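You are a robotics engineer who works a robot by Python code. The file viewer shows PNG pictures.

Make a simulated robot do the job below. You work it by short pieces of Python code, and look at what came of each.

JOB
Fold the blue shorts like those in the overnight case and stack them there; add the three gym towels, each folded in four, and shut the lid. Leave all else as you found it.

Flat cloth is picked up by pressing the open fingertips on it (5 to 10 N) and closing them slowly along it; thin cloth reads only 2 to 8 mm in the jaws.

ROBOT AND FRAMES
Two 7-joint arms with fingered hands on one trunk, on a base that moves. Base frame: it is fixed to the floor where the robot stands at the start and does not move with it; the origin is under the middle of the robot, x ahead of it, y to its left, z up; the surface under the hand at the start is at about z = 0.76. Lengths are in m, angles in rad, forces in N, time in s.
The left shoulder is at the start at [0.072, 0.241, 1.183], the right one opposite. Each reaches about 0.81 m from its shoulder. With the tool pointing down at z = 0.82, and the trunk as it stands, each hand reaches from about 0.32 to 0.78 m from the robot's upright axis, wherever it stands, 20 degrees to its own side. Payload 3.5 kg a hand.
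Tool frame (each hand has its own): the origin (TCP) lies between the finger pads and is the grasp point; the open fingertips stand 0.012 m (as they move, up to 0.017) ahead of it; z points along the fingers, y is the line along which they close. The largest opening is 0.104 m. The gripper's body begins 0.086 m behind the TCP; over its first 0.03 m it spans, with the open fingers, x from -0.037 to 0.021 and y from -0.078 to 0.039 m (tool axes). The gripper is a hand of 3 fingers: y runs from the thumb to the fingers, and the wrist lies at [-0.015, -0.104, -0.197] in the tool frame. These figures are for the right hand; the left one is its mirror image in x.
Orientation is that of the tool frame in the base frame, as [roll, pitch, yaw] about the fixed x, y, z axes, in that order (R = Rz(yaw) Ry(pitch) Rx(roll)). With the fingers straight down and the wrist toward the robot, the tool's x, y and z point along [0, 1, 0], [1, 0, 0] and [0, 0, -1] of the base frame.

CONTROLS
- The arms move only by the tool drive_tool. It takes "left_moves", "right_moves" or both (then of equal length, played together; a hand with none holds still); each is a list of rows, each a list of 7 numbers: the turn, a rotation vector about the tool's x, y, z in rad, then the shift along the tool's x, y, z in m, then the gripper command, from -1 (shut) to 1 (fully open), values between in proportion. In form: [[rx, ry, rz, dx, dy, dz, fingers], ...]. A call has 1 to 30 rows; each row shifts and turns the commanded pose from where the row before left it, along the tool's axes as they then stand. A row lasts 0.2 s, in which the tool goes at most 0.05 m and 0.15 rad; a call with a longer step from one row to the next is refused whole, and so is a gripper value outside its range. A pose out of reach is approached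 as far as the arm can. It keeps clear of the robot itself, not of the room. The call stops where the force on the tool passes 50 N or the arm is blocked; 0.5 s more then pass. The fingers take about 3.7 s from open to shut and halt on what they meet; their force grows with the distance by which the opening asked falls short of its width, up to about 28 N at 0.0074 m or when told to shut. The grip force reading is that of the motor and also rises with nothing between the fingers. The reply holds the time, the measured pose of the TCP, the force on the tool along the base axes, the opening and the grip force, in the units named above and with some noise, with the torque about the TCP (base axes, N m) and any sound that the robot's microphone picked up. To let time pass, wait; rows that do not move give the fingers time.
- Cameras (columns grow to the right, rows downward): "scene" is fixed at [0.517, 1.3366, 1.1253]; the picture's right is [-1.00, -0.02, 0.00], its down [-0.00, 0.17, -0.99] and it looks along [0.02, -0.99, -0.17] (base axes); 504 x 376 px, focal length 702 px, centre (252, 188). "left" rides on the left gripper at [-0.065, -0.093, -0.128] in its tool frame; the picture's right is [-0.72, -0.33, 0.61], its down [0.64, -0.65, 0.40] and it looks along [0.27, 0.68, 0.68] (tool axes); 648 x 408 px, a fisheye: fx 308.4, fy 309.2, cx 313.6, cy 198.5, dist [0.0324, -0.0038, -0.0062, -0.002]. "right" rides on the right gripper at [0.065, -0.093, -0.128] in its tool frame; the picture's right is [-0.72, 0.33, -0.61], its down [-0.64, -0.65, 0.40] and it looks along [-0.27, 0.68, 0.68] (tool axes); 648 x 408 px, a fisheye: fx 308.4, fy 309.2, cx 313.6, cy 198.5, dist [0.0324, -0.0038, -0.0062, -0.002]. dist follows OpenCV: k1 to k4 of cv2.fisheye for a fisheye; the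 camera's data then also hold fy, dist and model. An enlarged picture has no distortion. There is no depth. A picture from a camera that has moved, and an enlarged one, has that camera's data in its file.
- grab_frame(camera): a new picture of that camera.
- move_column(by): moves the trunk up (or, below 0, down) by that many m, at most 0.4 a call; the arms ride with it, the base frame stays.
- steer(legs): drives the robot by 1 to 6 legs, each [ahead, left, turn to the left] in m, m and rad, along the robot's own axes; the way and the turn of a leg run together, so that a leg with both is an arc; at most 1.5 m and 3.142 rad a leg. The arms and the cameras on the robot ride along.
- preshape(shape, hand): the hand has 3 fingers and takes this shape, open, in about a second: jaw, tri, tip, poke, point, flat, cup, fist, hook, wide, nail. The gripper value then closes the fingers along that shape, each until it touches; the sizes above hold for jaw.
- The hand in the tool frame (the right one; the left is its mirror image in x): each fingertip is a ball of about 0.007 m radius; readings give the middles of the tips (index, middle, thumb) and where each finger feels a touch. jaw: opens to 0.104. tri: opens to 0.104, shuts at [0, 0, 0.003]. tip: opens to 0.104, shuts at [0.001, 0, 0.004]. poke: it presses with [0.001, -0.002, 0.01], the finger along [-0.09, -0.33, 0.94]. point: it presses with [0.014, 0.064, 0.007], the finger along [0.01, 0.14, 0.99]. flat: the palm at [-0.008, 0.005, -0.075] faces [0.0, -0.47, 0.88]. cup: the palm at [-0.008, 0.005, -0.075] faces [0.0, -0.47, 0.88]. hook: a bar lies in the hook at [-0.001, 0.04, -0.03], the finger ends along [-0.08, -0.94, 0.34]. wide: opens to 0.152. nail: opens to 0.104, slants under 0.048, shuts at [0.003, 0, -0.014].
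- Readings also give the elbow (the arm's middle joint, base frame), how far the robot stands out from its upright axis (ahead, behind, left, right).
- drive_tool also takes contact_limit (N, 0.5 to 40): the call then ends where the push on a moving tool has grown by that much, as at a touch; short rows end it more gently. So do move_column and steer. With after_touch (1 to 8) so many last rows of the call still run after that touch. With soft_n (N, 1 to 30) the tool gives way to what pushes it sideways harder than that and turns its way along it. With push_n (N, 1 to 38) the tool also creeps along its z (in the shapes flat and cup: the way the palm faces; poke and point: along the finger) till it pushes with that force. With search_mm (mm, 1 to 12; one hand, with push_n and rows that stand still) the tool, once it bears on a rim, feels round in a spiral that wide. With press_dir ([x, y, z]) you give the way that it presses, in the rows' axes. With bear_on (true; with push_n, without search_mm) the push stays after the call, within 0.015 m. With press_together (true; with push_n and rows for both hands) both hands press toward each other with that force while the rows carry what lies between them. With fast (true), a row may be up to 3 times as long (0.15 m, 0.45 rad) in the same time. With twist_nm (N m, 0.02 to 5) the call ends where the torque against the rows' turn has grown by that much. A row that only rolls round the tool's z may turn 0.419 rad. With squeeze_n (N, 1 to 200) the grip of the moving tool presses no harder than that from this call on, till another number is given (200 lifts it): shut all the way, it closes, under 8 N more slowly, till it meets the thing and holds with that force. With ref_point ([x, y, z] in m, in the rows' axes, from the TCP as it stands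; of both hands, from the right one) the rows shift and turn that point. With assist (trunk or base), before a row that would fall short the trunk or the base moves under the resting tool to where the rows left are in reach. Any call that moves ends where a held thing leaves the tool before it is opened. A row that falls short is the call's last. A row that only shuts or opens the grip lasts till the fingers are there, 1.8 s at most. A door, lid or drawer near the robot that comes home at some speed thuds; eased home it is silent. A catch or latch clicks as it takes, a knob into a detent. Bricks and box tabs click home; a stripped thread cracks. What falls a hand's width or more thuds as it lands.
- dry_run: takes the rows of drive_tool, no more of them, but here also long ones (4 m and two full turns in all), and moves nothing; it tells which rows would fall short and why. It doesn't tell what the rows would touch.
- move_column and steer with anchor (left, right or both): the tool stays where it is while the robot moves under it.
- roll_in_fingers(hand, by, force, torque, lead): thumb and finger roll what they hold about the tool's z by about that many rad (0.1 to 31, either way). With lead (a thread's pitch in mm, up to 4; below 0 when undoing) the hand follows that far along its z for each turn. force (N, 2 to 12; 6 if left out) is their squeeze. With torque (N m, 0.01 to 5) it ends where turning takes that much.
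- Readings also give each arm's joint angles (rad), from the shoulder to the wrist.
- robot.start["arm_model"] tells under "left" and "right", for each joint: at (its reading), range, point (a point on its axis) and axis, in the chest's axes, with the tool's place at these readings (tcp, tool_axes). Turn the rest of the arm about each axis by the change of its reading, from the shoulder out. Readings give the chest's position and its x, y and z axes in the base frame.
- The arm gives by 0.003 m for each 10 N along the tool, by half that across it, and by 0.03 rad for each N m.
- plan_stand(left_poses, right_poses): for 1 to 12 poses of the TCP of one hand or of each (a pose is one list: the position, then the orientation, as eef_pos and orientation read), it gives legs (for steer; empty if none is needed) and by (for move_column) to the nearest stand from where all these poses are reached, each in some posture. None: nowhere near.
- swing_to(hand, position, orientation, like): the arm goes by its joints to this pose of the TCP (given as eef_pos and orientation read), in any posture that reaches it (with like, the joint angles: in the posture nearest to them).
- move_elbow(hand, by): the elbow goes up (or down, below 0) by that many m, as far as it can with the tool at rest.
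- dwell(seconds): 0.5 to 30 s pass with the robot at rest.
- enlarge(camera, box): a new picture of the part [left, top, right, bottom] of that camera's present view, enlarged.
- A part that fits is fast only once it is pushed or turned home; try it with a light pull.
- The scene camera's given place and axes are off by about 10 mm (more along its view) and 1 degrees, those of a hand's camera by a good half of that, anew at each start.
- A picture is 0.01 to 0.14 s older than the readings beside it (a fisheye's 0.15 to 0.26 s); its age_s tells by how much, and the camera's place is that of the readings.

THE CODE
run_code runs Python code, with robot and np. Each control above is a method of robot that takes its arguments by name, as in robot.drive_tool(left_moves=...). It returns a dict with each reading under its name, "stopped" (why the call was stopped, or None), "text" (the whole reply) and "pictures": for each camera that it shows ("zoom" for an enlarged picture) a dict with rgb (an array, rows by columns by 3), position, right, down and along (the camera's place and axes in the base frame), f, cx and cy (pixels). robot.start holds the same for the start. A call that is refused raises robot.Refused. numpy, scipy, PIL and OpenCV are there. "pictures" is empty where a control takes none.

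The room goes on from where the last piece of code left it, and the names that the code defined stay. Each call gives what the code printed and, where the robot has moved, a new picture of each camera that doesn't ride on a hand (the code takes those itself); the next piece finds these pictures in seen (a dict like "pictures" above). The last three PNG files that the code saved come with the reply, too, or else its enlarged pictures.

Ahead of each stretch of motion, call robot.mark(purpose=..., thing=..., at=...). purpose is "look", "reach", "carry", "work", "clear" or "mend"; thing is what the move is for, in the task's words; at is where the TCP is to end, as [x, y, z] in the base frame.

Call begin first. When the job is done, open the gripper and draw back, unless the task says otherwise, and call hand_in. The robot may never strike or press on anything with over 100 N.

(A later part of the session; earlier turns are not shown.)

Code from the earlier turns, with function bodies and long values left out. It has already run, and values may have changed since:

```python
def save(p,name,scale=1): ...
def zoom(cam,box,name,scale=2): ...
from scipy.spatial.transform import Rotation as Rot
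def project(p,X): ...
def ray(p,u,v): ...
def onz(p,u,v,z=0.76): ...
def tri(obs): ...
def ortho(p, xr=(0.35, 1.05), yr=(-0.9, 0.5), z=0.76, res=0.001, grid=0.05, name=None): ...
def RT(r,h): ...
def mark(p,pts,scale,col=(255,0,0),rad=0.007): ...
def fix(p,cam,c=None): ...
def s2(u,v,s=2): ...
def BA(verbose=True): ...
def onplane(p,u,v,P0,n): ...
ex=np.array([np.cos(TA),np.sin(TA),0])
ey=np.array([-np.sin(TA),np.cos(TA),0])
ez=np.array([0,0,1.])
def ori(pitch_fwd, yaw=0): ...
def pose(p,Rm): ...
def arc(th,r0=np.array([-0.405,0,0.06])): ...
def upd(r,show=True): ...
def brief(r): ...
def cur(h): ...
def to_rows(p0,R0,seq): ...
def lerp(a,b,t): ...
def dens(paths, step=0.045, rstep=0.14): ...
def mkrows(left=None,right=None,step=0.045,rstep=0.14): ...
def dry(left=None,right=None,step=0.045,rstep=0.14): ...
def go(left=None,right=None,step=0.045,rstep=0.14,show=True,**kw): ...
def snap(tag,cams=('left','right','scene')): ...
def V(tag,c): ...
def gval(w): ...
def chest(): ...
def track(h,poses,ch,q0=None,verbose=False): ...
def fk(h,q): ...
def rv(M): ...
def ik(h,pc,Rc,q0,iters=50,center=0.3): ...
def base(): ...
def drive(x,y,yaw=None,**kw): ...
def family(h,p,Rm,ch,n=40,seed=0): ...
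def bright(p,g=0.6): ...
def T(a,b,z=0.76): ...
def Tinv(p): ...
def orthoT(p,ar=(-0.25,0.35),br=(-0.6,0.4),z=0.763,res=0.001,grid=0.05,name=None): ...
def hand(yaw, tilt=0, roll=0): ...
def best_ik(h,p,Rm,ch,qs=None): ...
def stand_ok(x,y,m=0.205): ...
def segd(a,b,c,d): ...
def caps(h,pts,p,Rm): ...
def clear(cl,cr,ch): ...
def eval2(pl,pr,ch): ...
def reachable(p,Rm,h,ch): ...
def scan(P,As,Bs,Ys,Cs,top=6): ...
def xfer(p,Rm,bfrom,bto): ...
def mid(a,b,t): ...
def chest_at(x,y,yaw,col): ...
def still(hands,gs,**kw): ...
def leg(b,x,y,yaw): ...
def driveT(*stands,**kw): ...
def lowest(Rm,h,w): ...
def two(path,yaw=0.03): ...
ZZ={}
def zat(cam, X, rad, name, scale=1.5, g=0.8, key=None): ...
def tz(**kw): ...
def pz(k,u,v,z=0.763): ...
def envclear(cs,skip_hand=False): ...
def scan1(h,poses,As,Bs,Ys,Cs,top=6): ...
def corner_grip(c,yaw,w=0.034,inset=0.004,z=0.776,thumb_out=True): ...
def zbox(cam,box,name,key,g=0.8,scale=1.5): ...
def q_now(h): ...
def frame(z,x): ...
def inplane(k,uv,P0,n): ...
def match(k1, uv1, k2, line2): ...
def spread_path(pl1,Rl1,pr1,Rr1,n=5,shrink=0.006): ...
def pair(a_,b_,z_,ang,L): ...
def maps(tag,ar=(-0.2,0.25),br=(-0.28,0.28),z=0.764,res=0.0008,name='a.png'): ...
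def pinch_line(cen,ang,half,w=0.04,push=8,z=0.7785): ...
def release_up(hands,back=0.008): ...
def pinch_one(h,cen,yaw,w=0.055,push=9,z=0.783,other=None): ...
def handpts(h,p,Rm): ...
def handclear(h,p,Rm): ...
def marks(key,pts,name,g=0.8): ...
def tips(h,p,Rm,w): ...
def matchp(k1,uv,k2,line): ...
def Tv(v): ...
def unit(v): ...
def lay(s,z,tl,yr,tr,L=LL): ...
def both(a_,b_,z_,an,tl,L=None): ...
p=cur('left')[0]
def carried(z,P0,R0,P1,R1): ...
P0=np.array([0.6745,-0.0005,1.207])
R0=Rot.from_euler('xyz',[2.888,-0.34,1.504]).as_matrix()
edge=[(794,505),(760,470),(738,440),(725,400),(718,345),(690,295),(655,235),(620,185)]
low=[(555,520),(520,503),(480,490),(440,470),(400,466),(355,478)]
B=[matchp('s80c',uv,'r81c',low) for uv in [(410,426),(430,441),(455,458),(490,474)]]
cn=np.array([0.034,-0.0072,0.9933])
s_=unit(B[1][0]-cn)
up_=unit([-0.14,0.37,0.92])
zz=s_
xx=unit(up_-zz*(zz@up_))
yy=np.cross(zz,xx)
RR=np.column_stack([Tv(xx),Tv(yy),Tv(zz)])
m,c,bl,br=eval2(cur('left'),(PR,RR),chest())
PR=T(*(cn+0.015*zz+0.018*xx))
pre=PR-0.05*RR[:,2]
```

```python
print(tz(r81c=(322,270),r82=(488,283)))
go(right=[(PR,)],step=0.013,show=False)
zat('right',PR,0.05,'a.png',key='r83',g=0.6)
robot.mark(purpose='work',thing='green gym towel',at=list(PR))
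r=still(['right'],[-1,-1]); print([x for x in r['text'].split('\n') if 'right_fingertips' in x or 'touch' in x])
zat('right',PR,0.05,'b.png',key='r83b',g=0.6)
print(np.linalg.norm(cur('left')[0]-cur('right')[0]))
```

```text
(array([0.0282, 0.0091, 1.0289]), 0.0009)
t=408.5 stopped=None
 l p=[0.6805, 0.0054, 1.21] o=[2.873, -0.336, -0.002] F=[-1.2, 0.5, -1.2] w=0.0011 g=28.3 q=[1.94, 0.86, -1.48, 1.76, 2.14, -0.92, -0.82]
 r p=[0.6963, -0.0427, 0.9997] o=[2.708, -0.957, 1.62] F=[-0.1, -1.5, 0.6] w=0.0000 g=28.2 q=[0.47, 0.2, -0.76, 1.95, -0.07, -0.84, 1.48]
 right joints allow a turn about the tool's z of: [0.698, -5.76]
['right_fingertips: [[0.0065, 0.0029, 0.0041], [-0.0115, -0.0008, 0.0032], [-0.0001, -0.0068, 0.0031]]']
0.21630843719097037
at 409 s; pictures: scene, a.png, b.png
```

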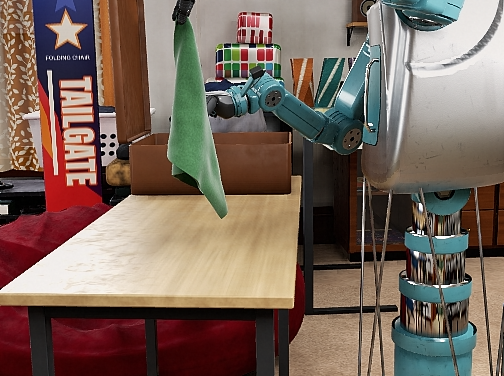

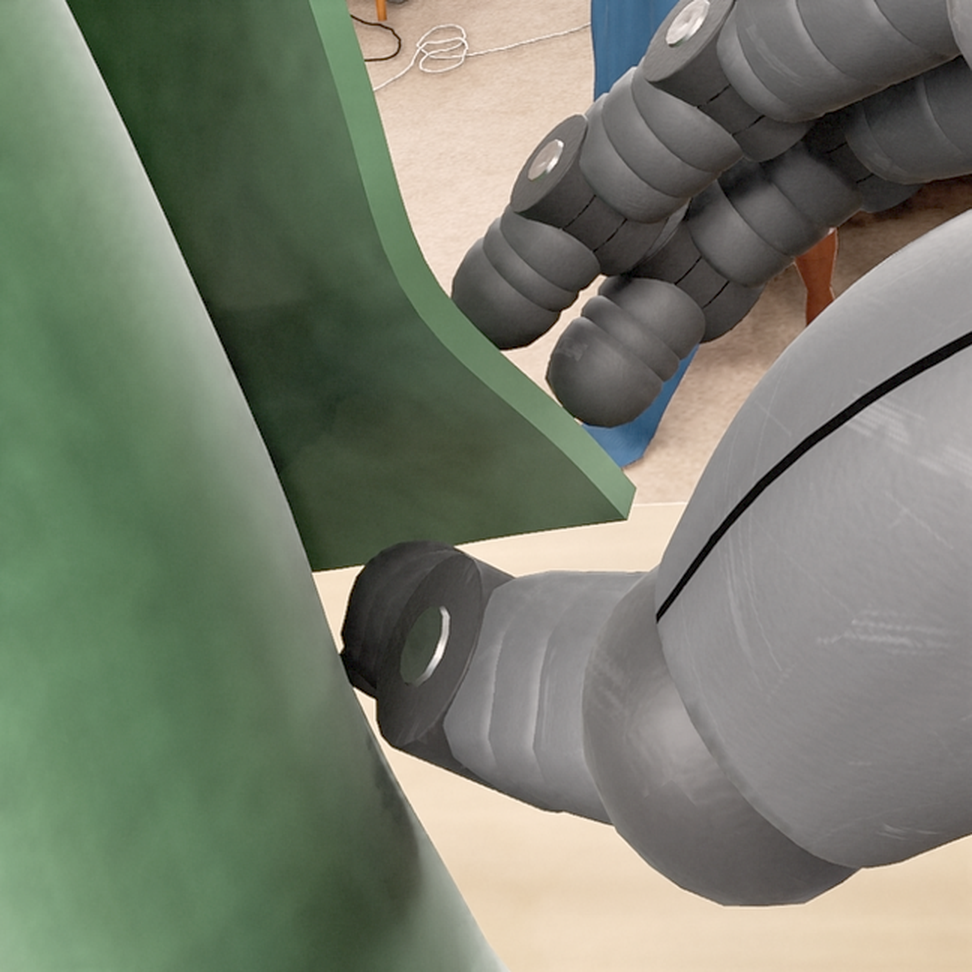

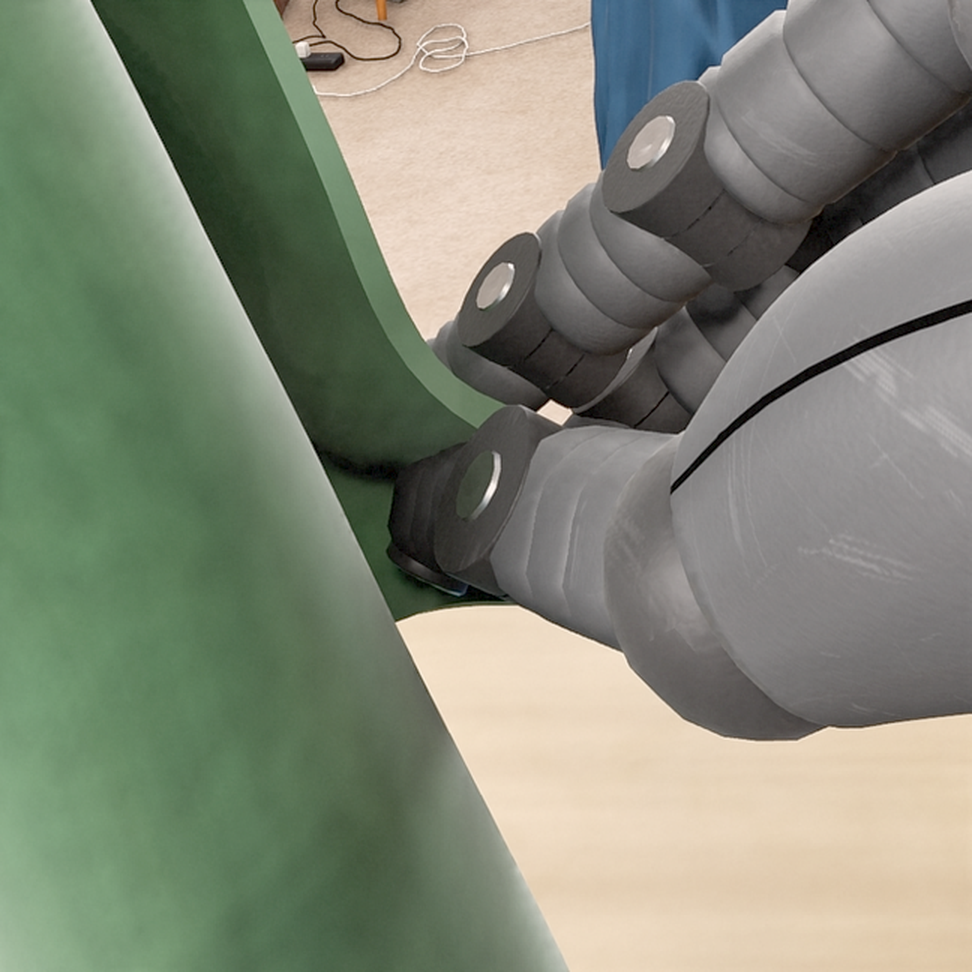

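```python
LG=0.208; bc=-0.01
def gp(a_,z_,yl,tl,tr,L=None,b_=None,an=0,rl=0.0):
    l_,r_=pair(a_,bc if b_ is None else b_,z_,an,L or LG); return (l_,hand(yl+an,tl,rl)),(r_,hand(0.05+an,tr,0.0))
plan=[gp(0.085,1.13,-1.55,0.35,0.15),gp(0.085,1.06,-1.55,0.35,0.2),gp(0.02,1.035,-1.55,0.35,0.2),gp(-0.04,0.98,-1.55,0.35,0.1),gp(-0.075,0.925,-1.55,0.35,0.0),gp(-0.02,0.895,-1.55,0.35,-0.1),gp(0.03,0.85,-1.55,0.3,-0.2),gp(0.06,0.79,-1.55,0.3,-0.25)]
ch=chest()
for l_,r_ in plan:
    m,c,bl,br=eval2(l_,r_,ch); print(Tinv(l_[0]).round(3),round(bl[0],2),round(br[0],2),round(c,3))
SP=spread_path(*plan[0][0],*plan[0][1],n=5,shrink=0.006)
t1=dry(left=SP['left']+[s[0] for s in plan[1:]],right=SP['right']+[s[1] for s in plan[1:]])
t=dry(**SP)
if t.startswith('every'):
    robot.mark(purpose='work',thing='green gym towel',at=list(plan[0][1][0]))
    r=go(**SP,step=0.025,rstep=0.1)
    upd(robot.dwell(seconds=1.0),False)
    zat('scene',T(0.085,0.0,0.99),0.19,'a.png',key='s84')
    zat('left',T(0.085,-0.01,1.0),0.15,'b.png',key='l84',g=0.65)
    zat('right',T(0.085,-0.01,0.97),0.16,'c.png',key='r84',g=0.65)
```

```text
[0.085 0.094 1.13 ] 0.44 0.39 0.152
[0.085 0.094 1.06 ] 0.52 0.3 0.152
[0.02  0.094 1.035] 0.64 0.33 0.133
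[-0.04   0.094  0.98 ] 0.73 0.25 0.095
[-0.075  0.094  0.925] 0.66 0.27 0.084
[-0.02   0.094  0.895] 0.87 0.3 0.142
[0.03  0.094 0.85 ] 0.81 0.47 0.133
[0.06  0.094 0.79 ] 0.57 0.55 0.13
24 rows: every row is in reach
left fingertips at the last pose, as now bent (base frame): [[0.719, 0.024, 0.789], [0.733, 0.033, 0.79], [0.719, 0.041, 0.789]]
right fingertips at the last pose, as now bent (base frame): [[0.712, -0.165, 0.785], [0.707, -0.183, 0.787], [0.701, -0.17, 0.789]]
10 rows: every row is in reach
left fingertips at the last pose, as now bent (base frame): [[0.743, 0.022, 1.13], [0.757, 0.031, 1.13], [0.743, 0.038, 1.129]]
right fingertips at the last pose, as now bent (base frame): [[0.738, -0.168, 1.126], [0.733, -0.186, 1.126], [0.727, -0.173, 1.126]]
t=412.9 stopped=None
 l p=[0.7472, 0.0345, 1.1303] o=[2.794, -0.003, -0.032] F=[-0.5, 0.5, -0.4] w=0.0011 g=28.1 q=[1.7, 0.65, -1.45, 1.13, 2.42, -1.23, -1.17]
 r p=[0.7346, -0.1741, 1.1295] o=[2.995, -0.007, 1.558] F=[1.3, 0.7, -0.1] w=0.0000 g=28.1 q=[1.3, 0.28, -0.83, 1.79, 0.52, -1.82, 0.87]
 left joints allow a turn about the tool's z of: [0.698, -3.665] | right joints allow a turn about the tool's z of: [1.92, -2.269]
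at 415 s; pictures: scene, a.png, b.png, c.png
```

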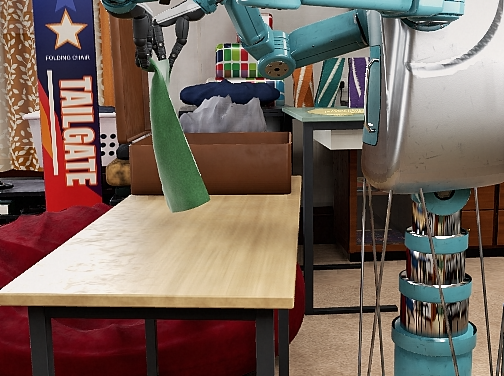

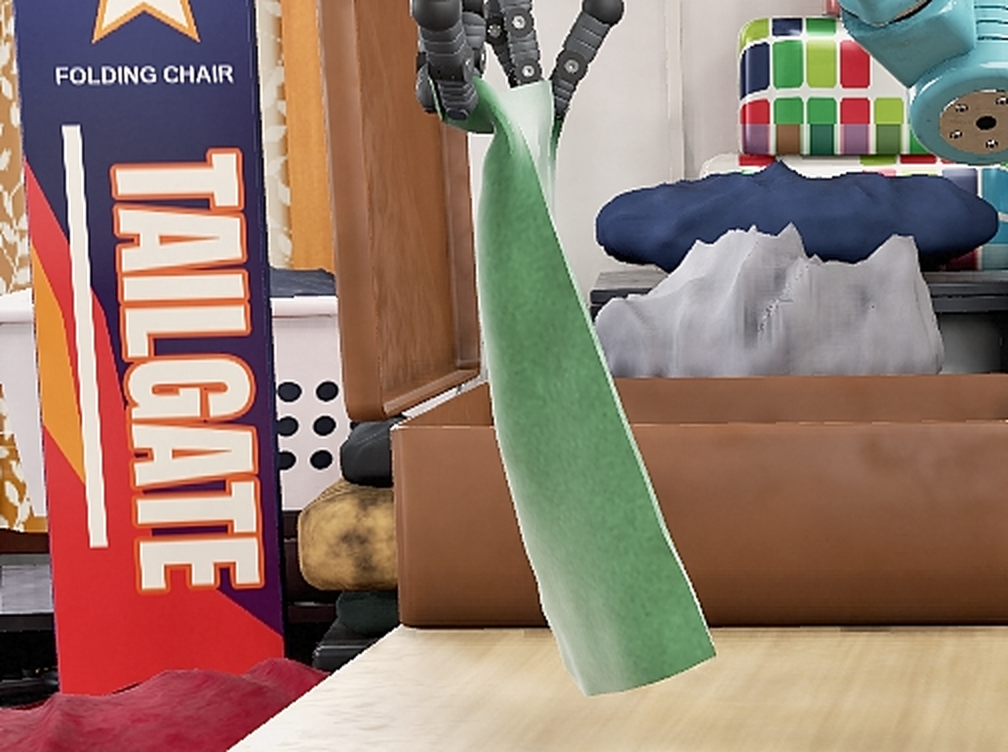

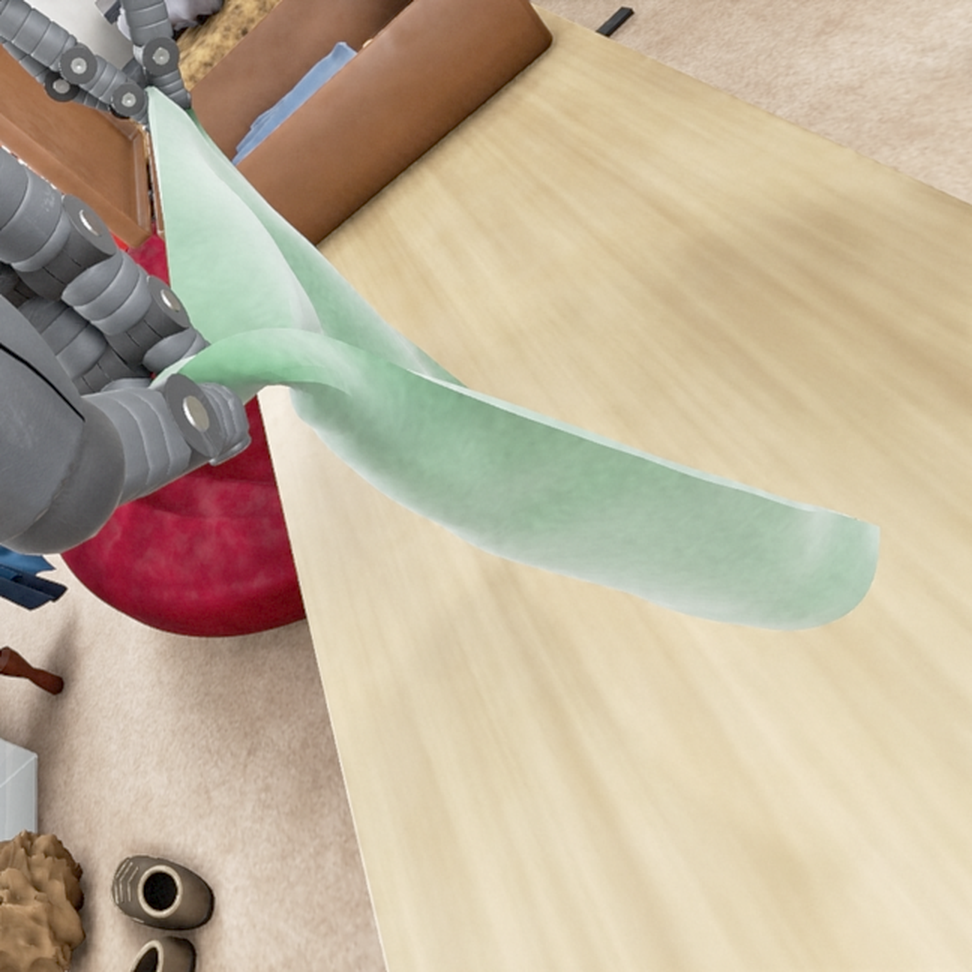

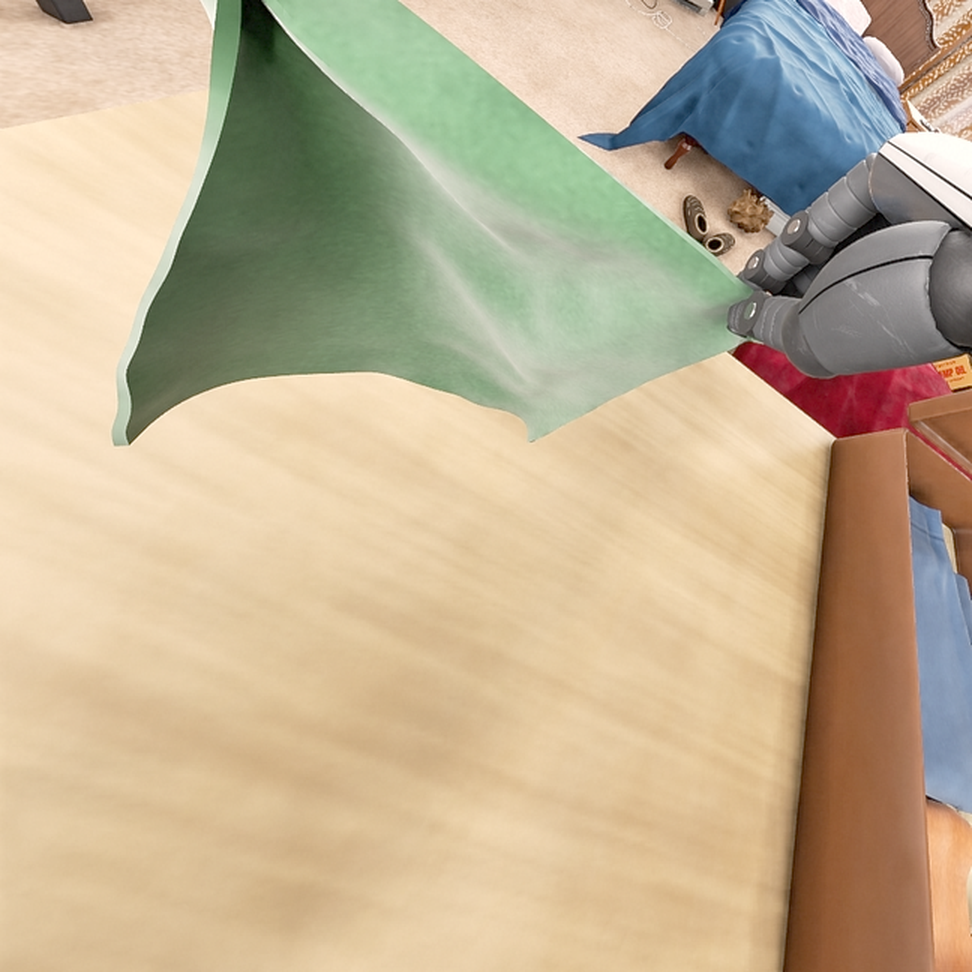

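```python
print(tz(s84=(715,657),l84=(878,527),r84=(120,443)),pz('r84',533,441,0.83))
LG=0.211
plan=[gp(0.02,1.115,-1.6,0.35,0.05,rl=0.1),gp(-0.035,1.085,-1.6,0.35,0.0,rl=0.15),gp(-0.035,1.055,-1.6,0.35,0.0,rl=0.15),gp(0.02,1.04,-1.6,0.35,-0.05,rl=0.15),gp(0.07,1.0,-1.6,0.35,-0.1,rl=0.15),gp(0.11,0.955,-1.6,0.35,-0.1,rl=0.15),gp(0.135,0.915,-1.6,0.35,-0.1,rl=0.15)]
WL=[s[0] for s in plan]; WR=[s[1] for s in plan]
t=dry(left=WL,right=WR)
if t.startswith('every'):
    robot.mark(purpose='work',thing='green gym towel',at=list(WR[-1][0]))
    r=go(left=WL,right=WR,step=[0.025,0.022,0.015,0.02,0.022,0.022,0.018])
    snap(85); maps(85,ar=(-0.2,0.2),br=(-0.25,0.25),name='b.png')
    zat('scene',T(0.05,0.0,0.83),0.13,'a.png',key='s85')
    zat('left',T(0.04,0.0,0.78),0.15,'c.png',key='l85',g=0.7)
```

```text
(array([-0.0246,  0.0528,  0.8638]), 0.0079) [ 0.0625 -0.1171  0.83  ]
13 rows: every row is in reach
left fingertips at the last pose, as now bent (base frame): [[0.793, 0.02, 0.915], [0.808, 0.029, 0.916], [0.793, 0.036, 0.913]]
right fingertips at the last pose, as now bent (base frame): [[0.788, -0.17, 0.911], [0.783, -0.188, 0.912], [0.779, -0.176, 0.913]]
t=422.6 stopped=None
 l p=[0.7975, 0.0327, 0.9156] o=[2.785, -0.141, -0.037] F=[-0.4, 0.0, -0.3] w=0.0011 g=28.8 q=[1.32, 0.36, -1.37, 0.54, 2.39, -1.2, -1.8]
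 r p=[0.7847, -0.1768, 0.915] o=[-3.044, 0.0, 1.559] F=[1.0, 0.4, 0.2] w=0.0000 g=28.2 q=[1.3, 0.28, -1.31, 1.23, 0.75, -1.23, 0.93]
 left joints allow a turn about the tool's z of: [0.0, -1.222] | right joints allow a turn about the tool's z of: [1.047, -1.222]
at 424 s; pictures: scene, b.png, a.png, c.png
```

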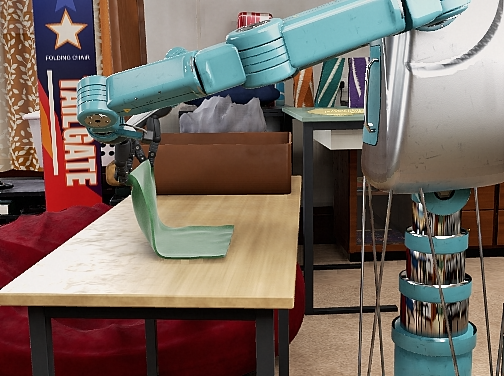

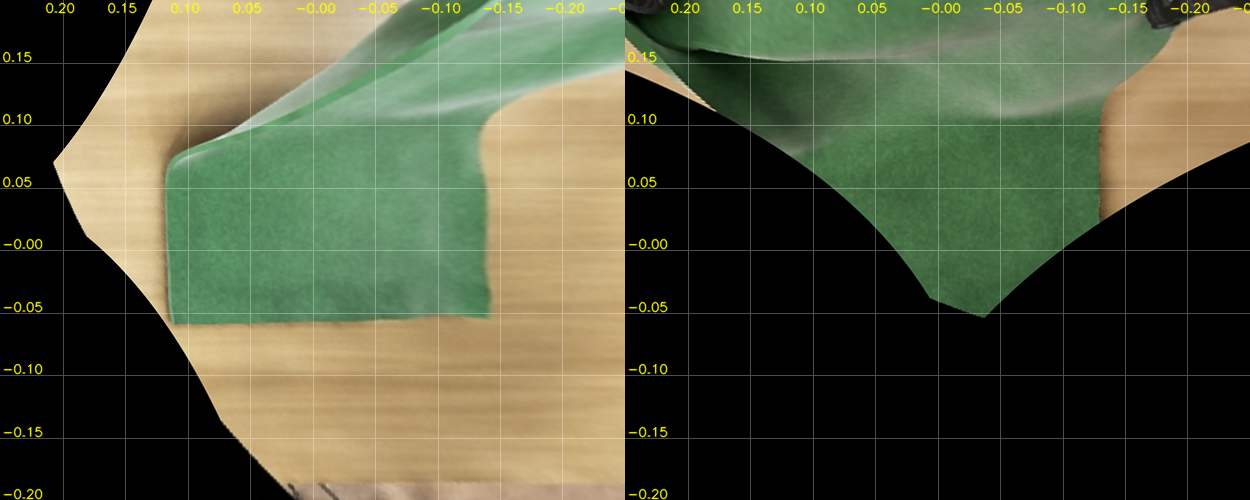

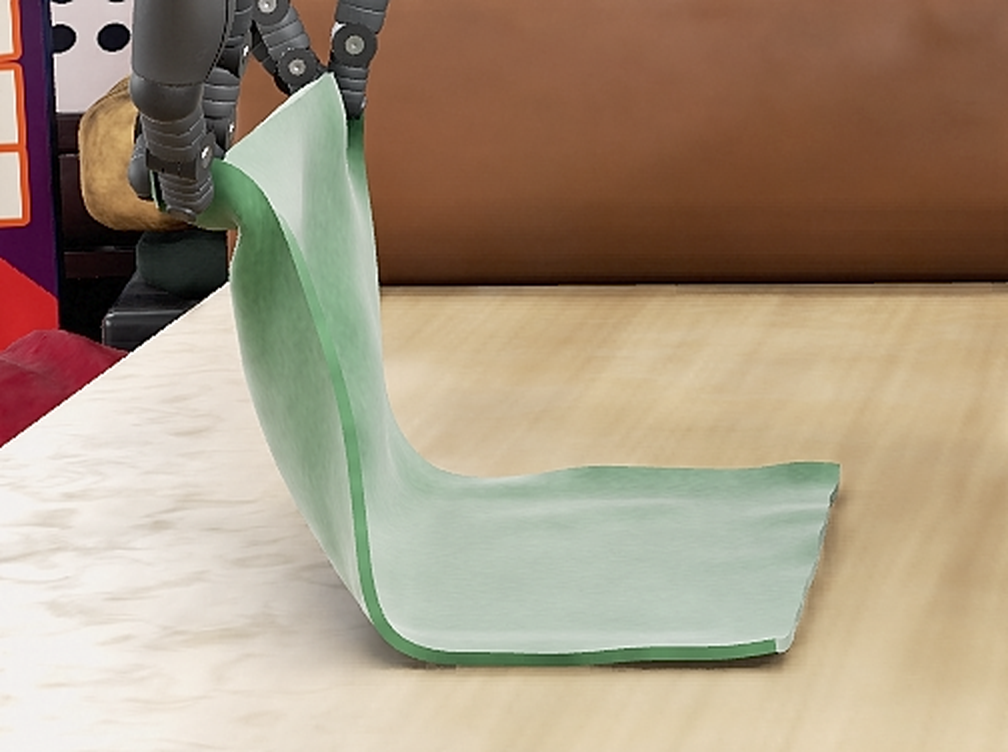

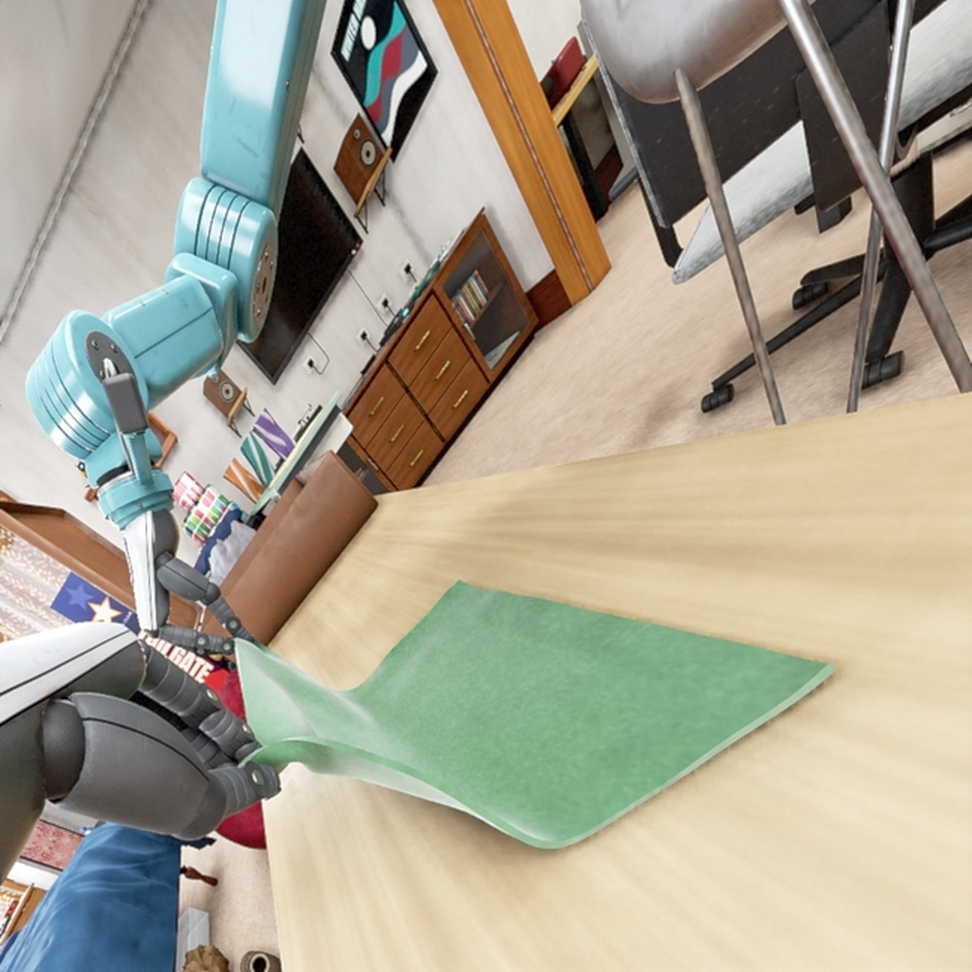

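```python
print(tz(s85=(785,650),l85=(834,667)),tz(s85=(838,466),l85=(458,581)))
ch=chest(); q0=np.array([1.32,0.36,-1.37,0.54,2.39,-1.2,-1.8])
for yl in(-2.2,-2.5,-2.8,-3.1):
    for rl in(0.3,0.7):
        for tl in(0.0,-0.35,0.3):
            P=T(-0.045,0.099,0.792); Rm=hand(yl,tl,rl)
            q,err,mg,pts=ik('left',ch[1].T@(P-ch[0]),ch[1].T@Rm,q0,center=0.3)
            print(yl,rl,tl,round(err,4),round(mg,2),q.round(2))
```

```text
(array([-0.0582,  0.1129,  0.7652]), 0.0004) (array([-0.0508, -0.1299,  0.7694]), 0.0001)
-2.2 0.3 0.0 0.0 1.01 [ 1.04  0.71 -1.44  1.45  1.85 -0.97 -1.86]
-2.2 0.3 -0.35 0.0 0.79 [ 1.27  0.68 -1.78  1.7   1.37 -0.82 -1.32]
-2.2 0.3 0.3 0.0 0.74 [ 0.88  0.6  -1.17  1.12  2.07 -1.27 -2.14]
-2.2 0.7 0.0 0.0 0.71 [ 0.76  0.85 -1.24  1.6   1.93 -0.7  -2.29]
-2.2 0.7 -0.35 0.0 0.68 [ 1.08  0.87 -1.7   1.83  1.16 -0.47 -1.54]
-2.2 0.7 0.3 0.0 0.52 [ 0.59  0.71 -0.91  1.31  2.15 -1.05 -2.48]
-2.5 0.3 0.0 0.0 0.78 [ 1.06  0.6  -1.4   1.29  1.87 -1.23 -2.14]
-2.5 0.3 -0.35 0.0 0.88 [ 1.22  0.67 -1.69  1.63  1.5  -0.95 -1.74]
-2.5 0.3 0.3 0.0 0.44 [ 1.    0.42 -1.22  0.81  2.02 -1.56 -2.38]
-2.5 0.7 0.0 0.0 0.45 [ 0.79  0.73 -1.15  1.39  1.97 -1.08 -2.55]
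-2.5 0.7 -0.35 0.0 0.74 [ 0.98  0.85 -1.49  1.7   1.61 -0.7  -2.26]
-2.5 0.7 0.3 0.0 0.35 [ 0.76  0.56 -0.97  1.    2.1  -1.42 -2.65]
-2.8 0.3 0.0 0.0 0.57 [ 1.11  0.48 -1.42  1.12  1.86 -1.44 -2.4 ]
-2.8 0.3 -0.35 0.0 0.9 [ 1.19  0.63 -1.63  1.56  1.57 -1.1  -2.1 ]
-2.8 0.3 0.3 0.0011 0.16 [ 1.14  0.08 -1.36  0.2   1.94 -1.85 -2.8 ]
-2.8 0.7 0.0 0.0 0.22 [ 0.89  0.59 -1.15  1.14  1.95 -1.39 -2.79]
-2.8 0.7 -0.35 0.0 0.34 [ 0.93  0.77 -1.34  1.55  1.74 -1.   -2.66]
-2.8 0.7 0.3 0.0002 0.07 [ 0.97  0.33 -1.11  0.53  2.04 -1.75 -2.93]
-3.1 0.3 0.0 0.0 0.34 [ 1.17  0.36 -1.5   0.96  1.83 -1.59 -2.66]
-3.1 0.3 -0.35 0.0 0.59 [ 1.19  0.59 -1.6   1.48  1.6  -1.23 -2.41]
-3.1 0.3 0.3 0.0271 0.0 [ 1.19 -0.07 -1.52  0.03  1.88 -1.97 -3.  ]
-3.1 0.7 0.0 0.003 0.0 [ 0.86  0.36 -0.84  0.89  1.57 -1.8  -3.  ]
-3.1 0.7 -0.35 0.0 0.03 [ 0.95  0.67 -1.29  1.37  1.77 -1.26 -2.97]
-3.1 0.7 0.3 0.043 0.02 [ 1.06  0.22 -1.22  0.41  1.94 -1.93 -2.98]
at 424 s; pictures: none, as the robot has not moved
```

```python
def ph2(a_,z_,yl,tl,rl,tr):
    return (T(a_-0.004,0.098,z_),hand(yl,tl,rl)),(T(a_+0.004,-0.113,z_),hand(0.05,tr))
plan=[ph2(0.09,0.908,-1.85,0.15,0.2,0.05),ph2(0.045,0.892,-2.25,-0.1,0.3,0.2),ph2(0.0,0.86,-2.65,-0.25,0.4,0.35),ph2(-0.028,0.822,-2.9,-0.35,0.48,0.5),ph2(-0.039,0.79,-2.95,-0.38,0.5,0.55)]
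WL=[s[0] for s in plan]; WR=[s[1] for s in plan]
print([round(eval2(l_,r_,ch)[1],3) for l_,r_ in plan])
t=dry(left=WL,right=WR)
if t.startswith('every'):
    robot.mark(purpose='work',thing='green gym towel',at=list(WR[-1][0]))
    r=go(left=WL[:4],right=WR[:4],step=0.018,rstep=0.11)
    snap(86); maps(86,ar=(-0.15,0.2),br=(-0.22,0.22),name='b.png')
    zat('scene',T(0.03,0.0,0.80),0.11,'a.png',key='s86')
    zat('left',T(-0.02,0.08,0.79),0.08,'c.png',key='l86',g=0.7)
```

```text
[np.float64(0.126), np.float64(0.118), np.float64(0.1), np.float64(0.058), np.float64(0.045)]
15 rows: every row is in reach
left fingertips at the last pose, as now bent (base frame): [[0.611, 0.047, 0.78], [0.617, 0.037, 0.792], [0.624, 0.051, 0.789]]
right fingertips at the last pose, as now bent (base frame): [[0.621, -0.158, 0.789], [0.616, -0.176, 0.787], [0.612, -0.164, 0.785]]
t=427.5 stopped=None
 l p=[0.6309, 0.0464, 0.8216] o=[-2.751, -0.447, -1.571] F=[-0.9, -1.7, -0.6] w=0.0004 g=28.5 q=[1.31, 0.7, -1.72, 1.56, 1.82, -1.02, -2.45]
 r p=[0.6261, -0.1652, 0.8227] o=[2.644, -0.006, 1.567] F=[1.4, 2.2, 0.8] w=0.0000 g=28.1 q=[0.8, 0.52, -1.65, 1.9, -0.5, -1.38, 1.7]
 left joints allow a turn about the tool's z of: [2.618, -4.014] | right joints allow a turn about the tool's z of: [1.745, -1.92]
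at 427 s; pictures: scene, b.png, a.png, c.png
```

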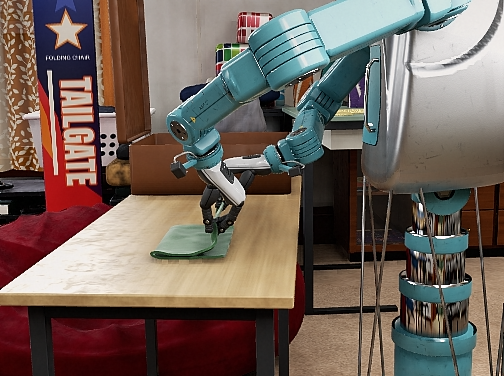

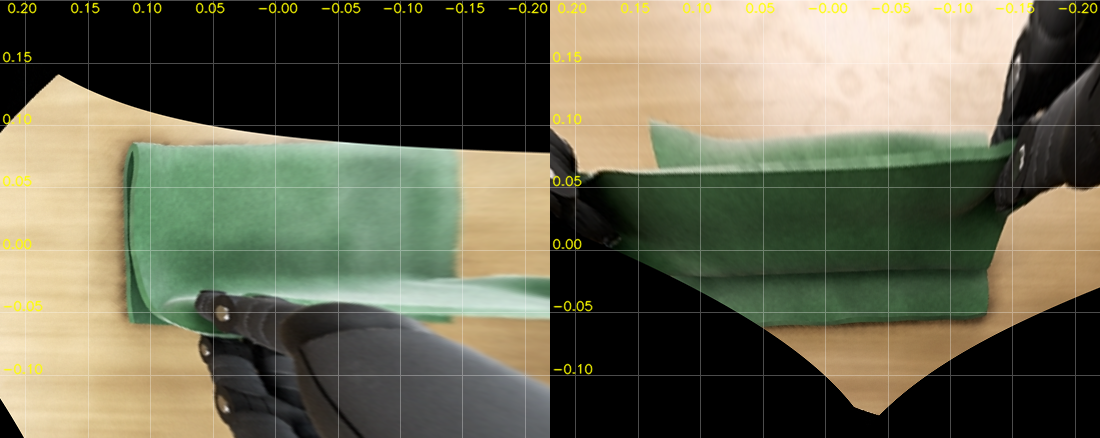

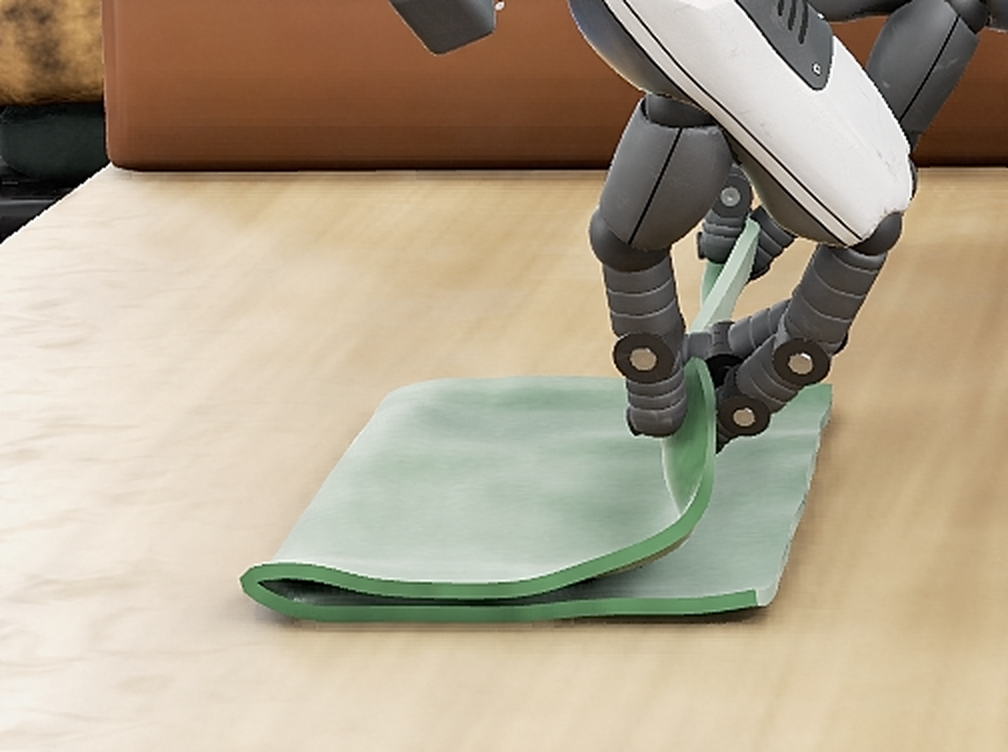

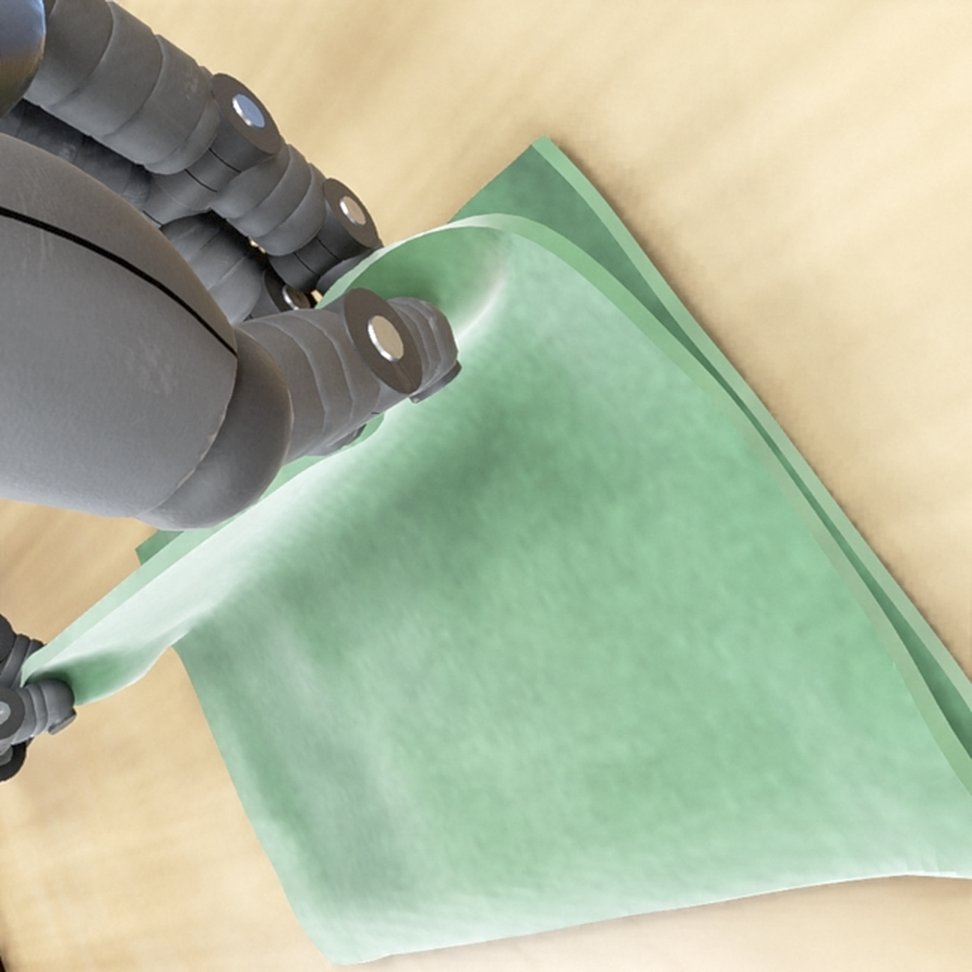

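```python
plan=[ph2(0.015,0.875,-2.6,-0.25,0.4,0.35),ph2(0.065,0.917,-2.1,0.0,0.25,0.15),ph2(0.105,0.922,-1.8,0.15,0.15,0.0),ph2(0.125,0.908,-1.7,0.2,0.15,-0.05),ph2(0.10,0.905,-1.85,0.12,0.2,0.05),ph2(0.066,0.885,-2.2,-0.1,0.3,0.2),ph2(0.032,0.855,-2.55,-0.25,0.4,0.35),ph2(-0.002,0.822,-2.8,-0.35,0.46,0.5)]
WL=[s[0] for s in plan]; WR=[s[1] for s in plan]
t=dry(left=WL,right=WR)
if t.startswith('every'):
    robot.mark(purpose='mend',thing='green gym towel',at=list(WR[-1][0]))
    r=go(left=WL,right=WR,step=0.02,rstep=0.13)
    snap(87); maps(87,ar=(-0.15,0.2),br=(-0.22,0.22),name='b.png')
    zat('scene',T(0.03,0.0,0.80),0.11,'a.png',key='s87')
```

```text
24 rows: every row is in reach
left fingertips at the last pose, as now bent (base frame): [[0.648, 0.044, 0.812], [0.66, 0.035, 0.829], [0.658, 0.052, 0.819]]
right fingertips at the last pose, as now bent (base frame): [[0.658, -0.162, 0.82], [0.653, -0.179, 0.819], [0.649, -0.167, 0.817]]
t=433.6 stopped=None
 l p=[0.6569, 0.0433, 0.8217] o=[-2.757, -0.431, -1.457] F=[-0.9, -1.2, -0.7] w=0.0000 g=28.3 q=[1.32, 0.65, -1.72, 1.47, 1.84, -1.0, -2.38]
 r p=[0.6529, -0.168, 0.822] o=[2.639, -0.002, 1.559] F=[1.1, 2.4, 0.5] w=0.0000 g=28.1 q=[0.82, 0.5, -1.6, 1.83, -0.46, -1.32, 1.69]
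 left joints allow a turn about the tool's z of: [2.618, -4.363] | right joints allow a turn about the tool's z of: [2.094, -1.92]
at 434 s; pictures: scene, b.png, a.png
```

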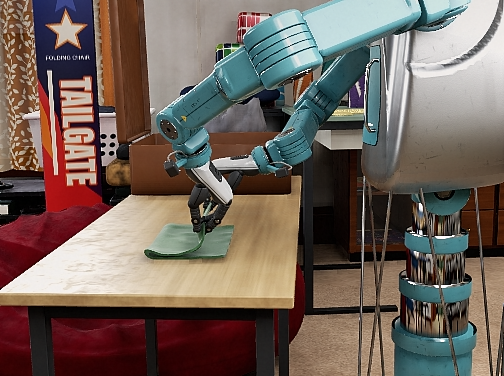

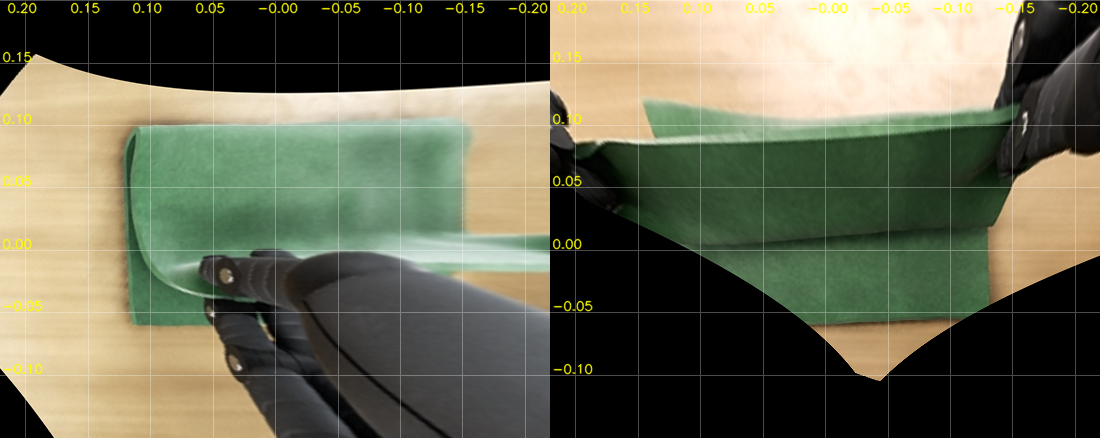

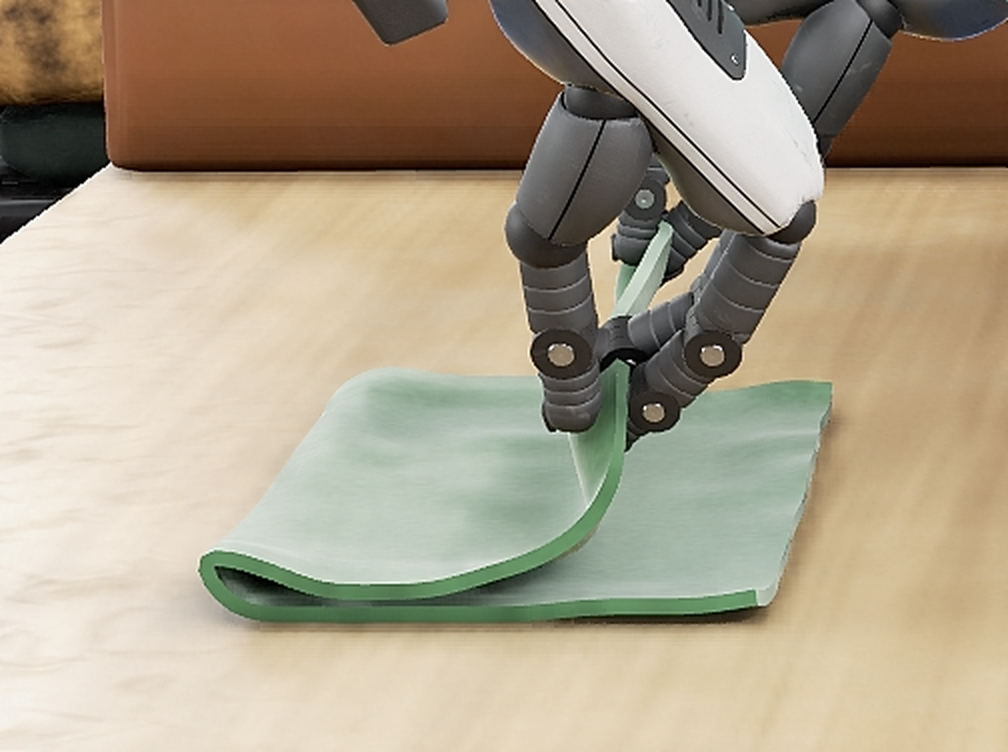

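```python
l_,r_=ph2(-0.031,0.79,-2.9,-0.38,0.48,0.55); pl,Rl=l_; pr,Rr=r_; pl=pl+0.001*ey
WL=[(pl,Rl),(pl-0.005*ex,None,gval(0.013)),(pl-0.02*ex+0.003*ey,hand(-2.9,-0.3,0.45),gval(0.025)),(pl-0.036*ex+0.008*ey+0.003*ez,hand(-2.85,-0.2,0.4),gval(0.03)),(pl-0.036*ex+0.02*ey+0.05*ez,hand(-2.5,-0.1,0.3),gval(0.034)),(T(-0.05,0.2,0.92),hand(-1.4,0.1,0.0),gval(0.039))]
WR=[(pr,Rr),(pr-0.005*ex,None,gval(0.013)),(pr-0.02*ex-0.003*ey,hand(0.05,0.48),gval(0.025)),(pr-0.036*ex-0.006*ey+0.003*ez,hand(0.05,0.35),gval(0.03)),(pr-0.03*ex-0.008*ey+0.05*ez,hand(0.3,0.2),gval(0.042)),(T(0.0,-0.09,0.90),hand(1.1,0.0),gval(0.066))]
t=dry(left=WL,right=WR)
if t.startswith('every'):
    robot.mark(purpose='work',thing='green gym towel',at=list(pr))
    go(left=WL[:4],right=WR[:4],step=[0.014,0.003,0.007,0.008],show=False)
    robot.mark(purpose='clear',thing='green gym towel',at=list(WR[-1][0]))
    go(left=WL[4:],right=WR[4:],step=[0.025,0.04])
    snap(88); maps(88,ar=(-0.12,0.16),br=(-0.2,0.2),z=0.768,res=0.0006,name='b.png')
    zat('scene',T(0.03,0.0,0.80),0.11,'a.png',key='s88')
```

```text
16 rows: every row is in reach
left fingertips at the last pose, as now bent (base frame): [[0.613, 0.135, 0.918], [0.628, 0.153, 0.923], [0.611, 0.147, 0.921]]
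right fingertips at the last pose, as now bent (base frame): [[0.648, -0.139, 0.896], [0.661, -0.152, 0.897], [0.648, -0.149, 0.897]]
t=439.3 stopped=None
 l p=[0.6186, 0.1486, 0.9202] o=[3.039, 0.0, 0.117] F=[-0.2, -0.2, -0.3] w=0.0385 g=0.0 q=[1.47, 1.17, -1.74, 1.81, 2.11, -0.77, -1.12]
 r p=[0.652, -0.1442, 0.8999] o=[-3.138, -0.003, 2.615] F=[0.8, -1.1, -0.2] w=0.0645 g=0.1 q=[1.56, 0.57, -1.87, 1.72, 1.32, -0.6, 0.14]
 left joints allow a turn about the tool's z of: [2.618, -0.349] | right joints allow a turn about the tool's z of: [3.142, 0.0]
at 439 s; pictures: scene, b.png, a.png
```

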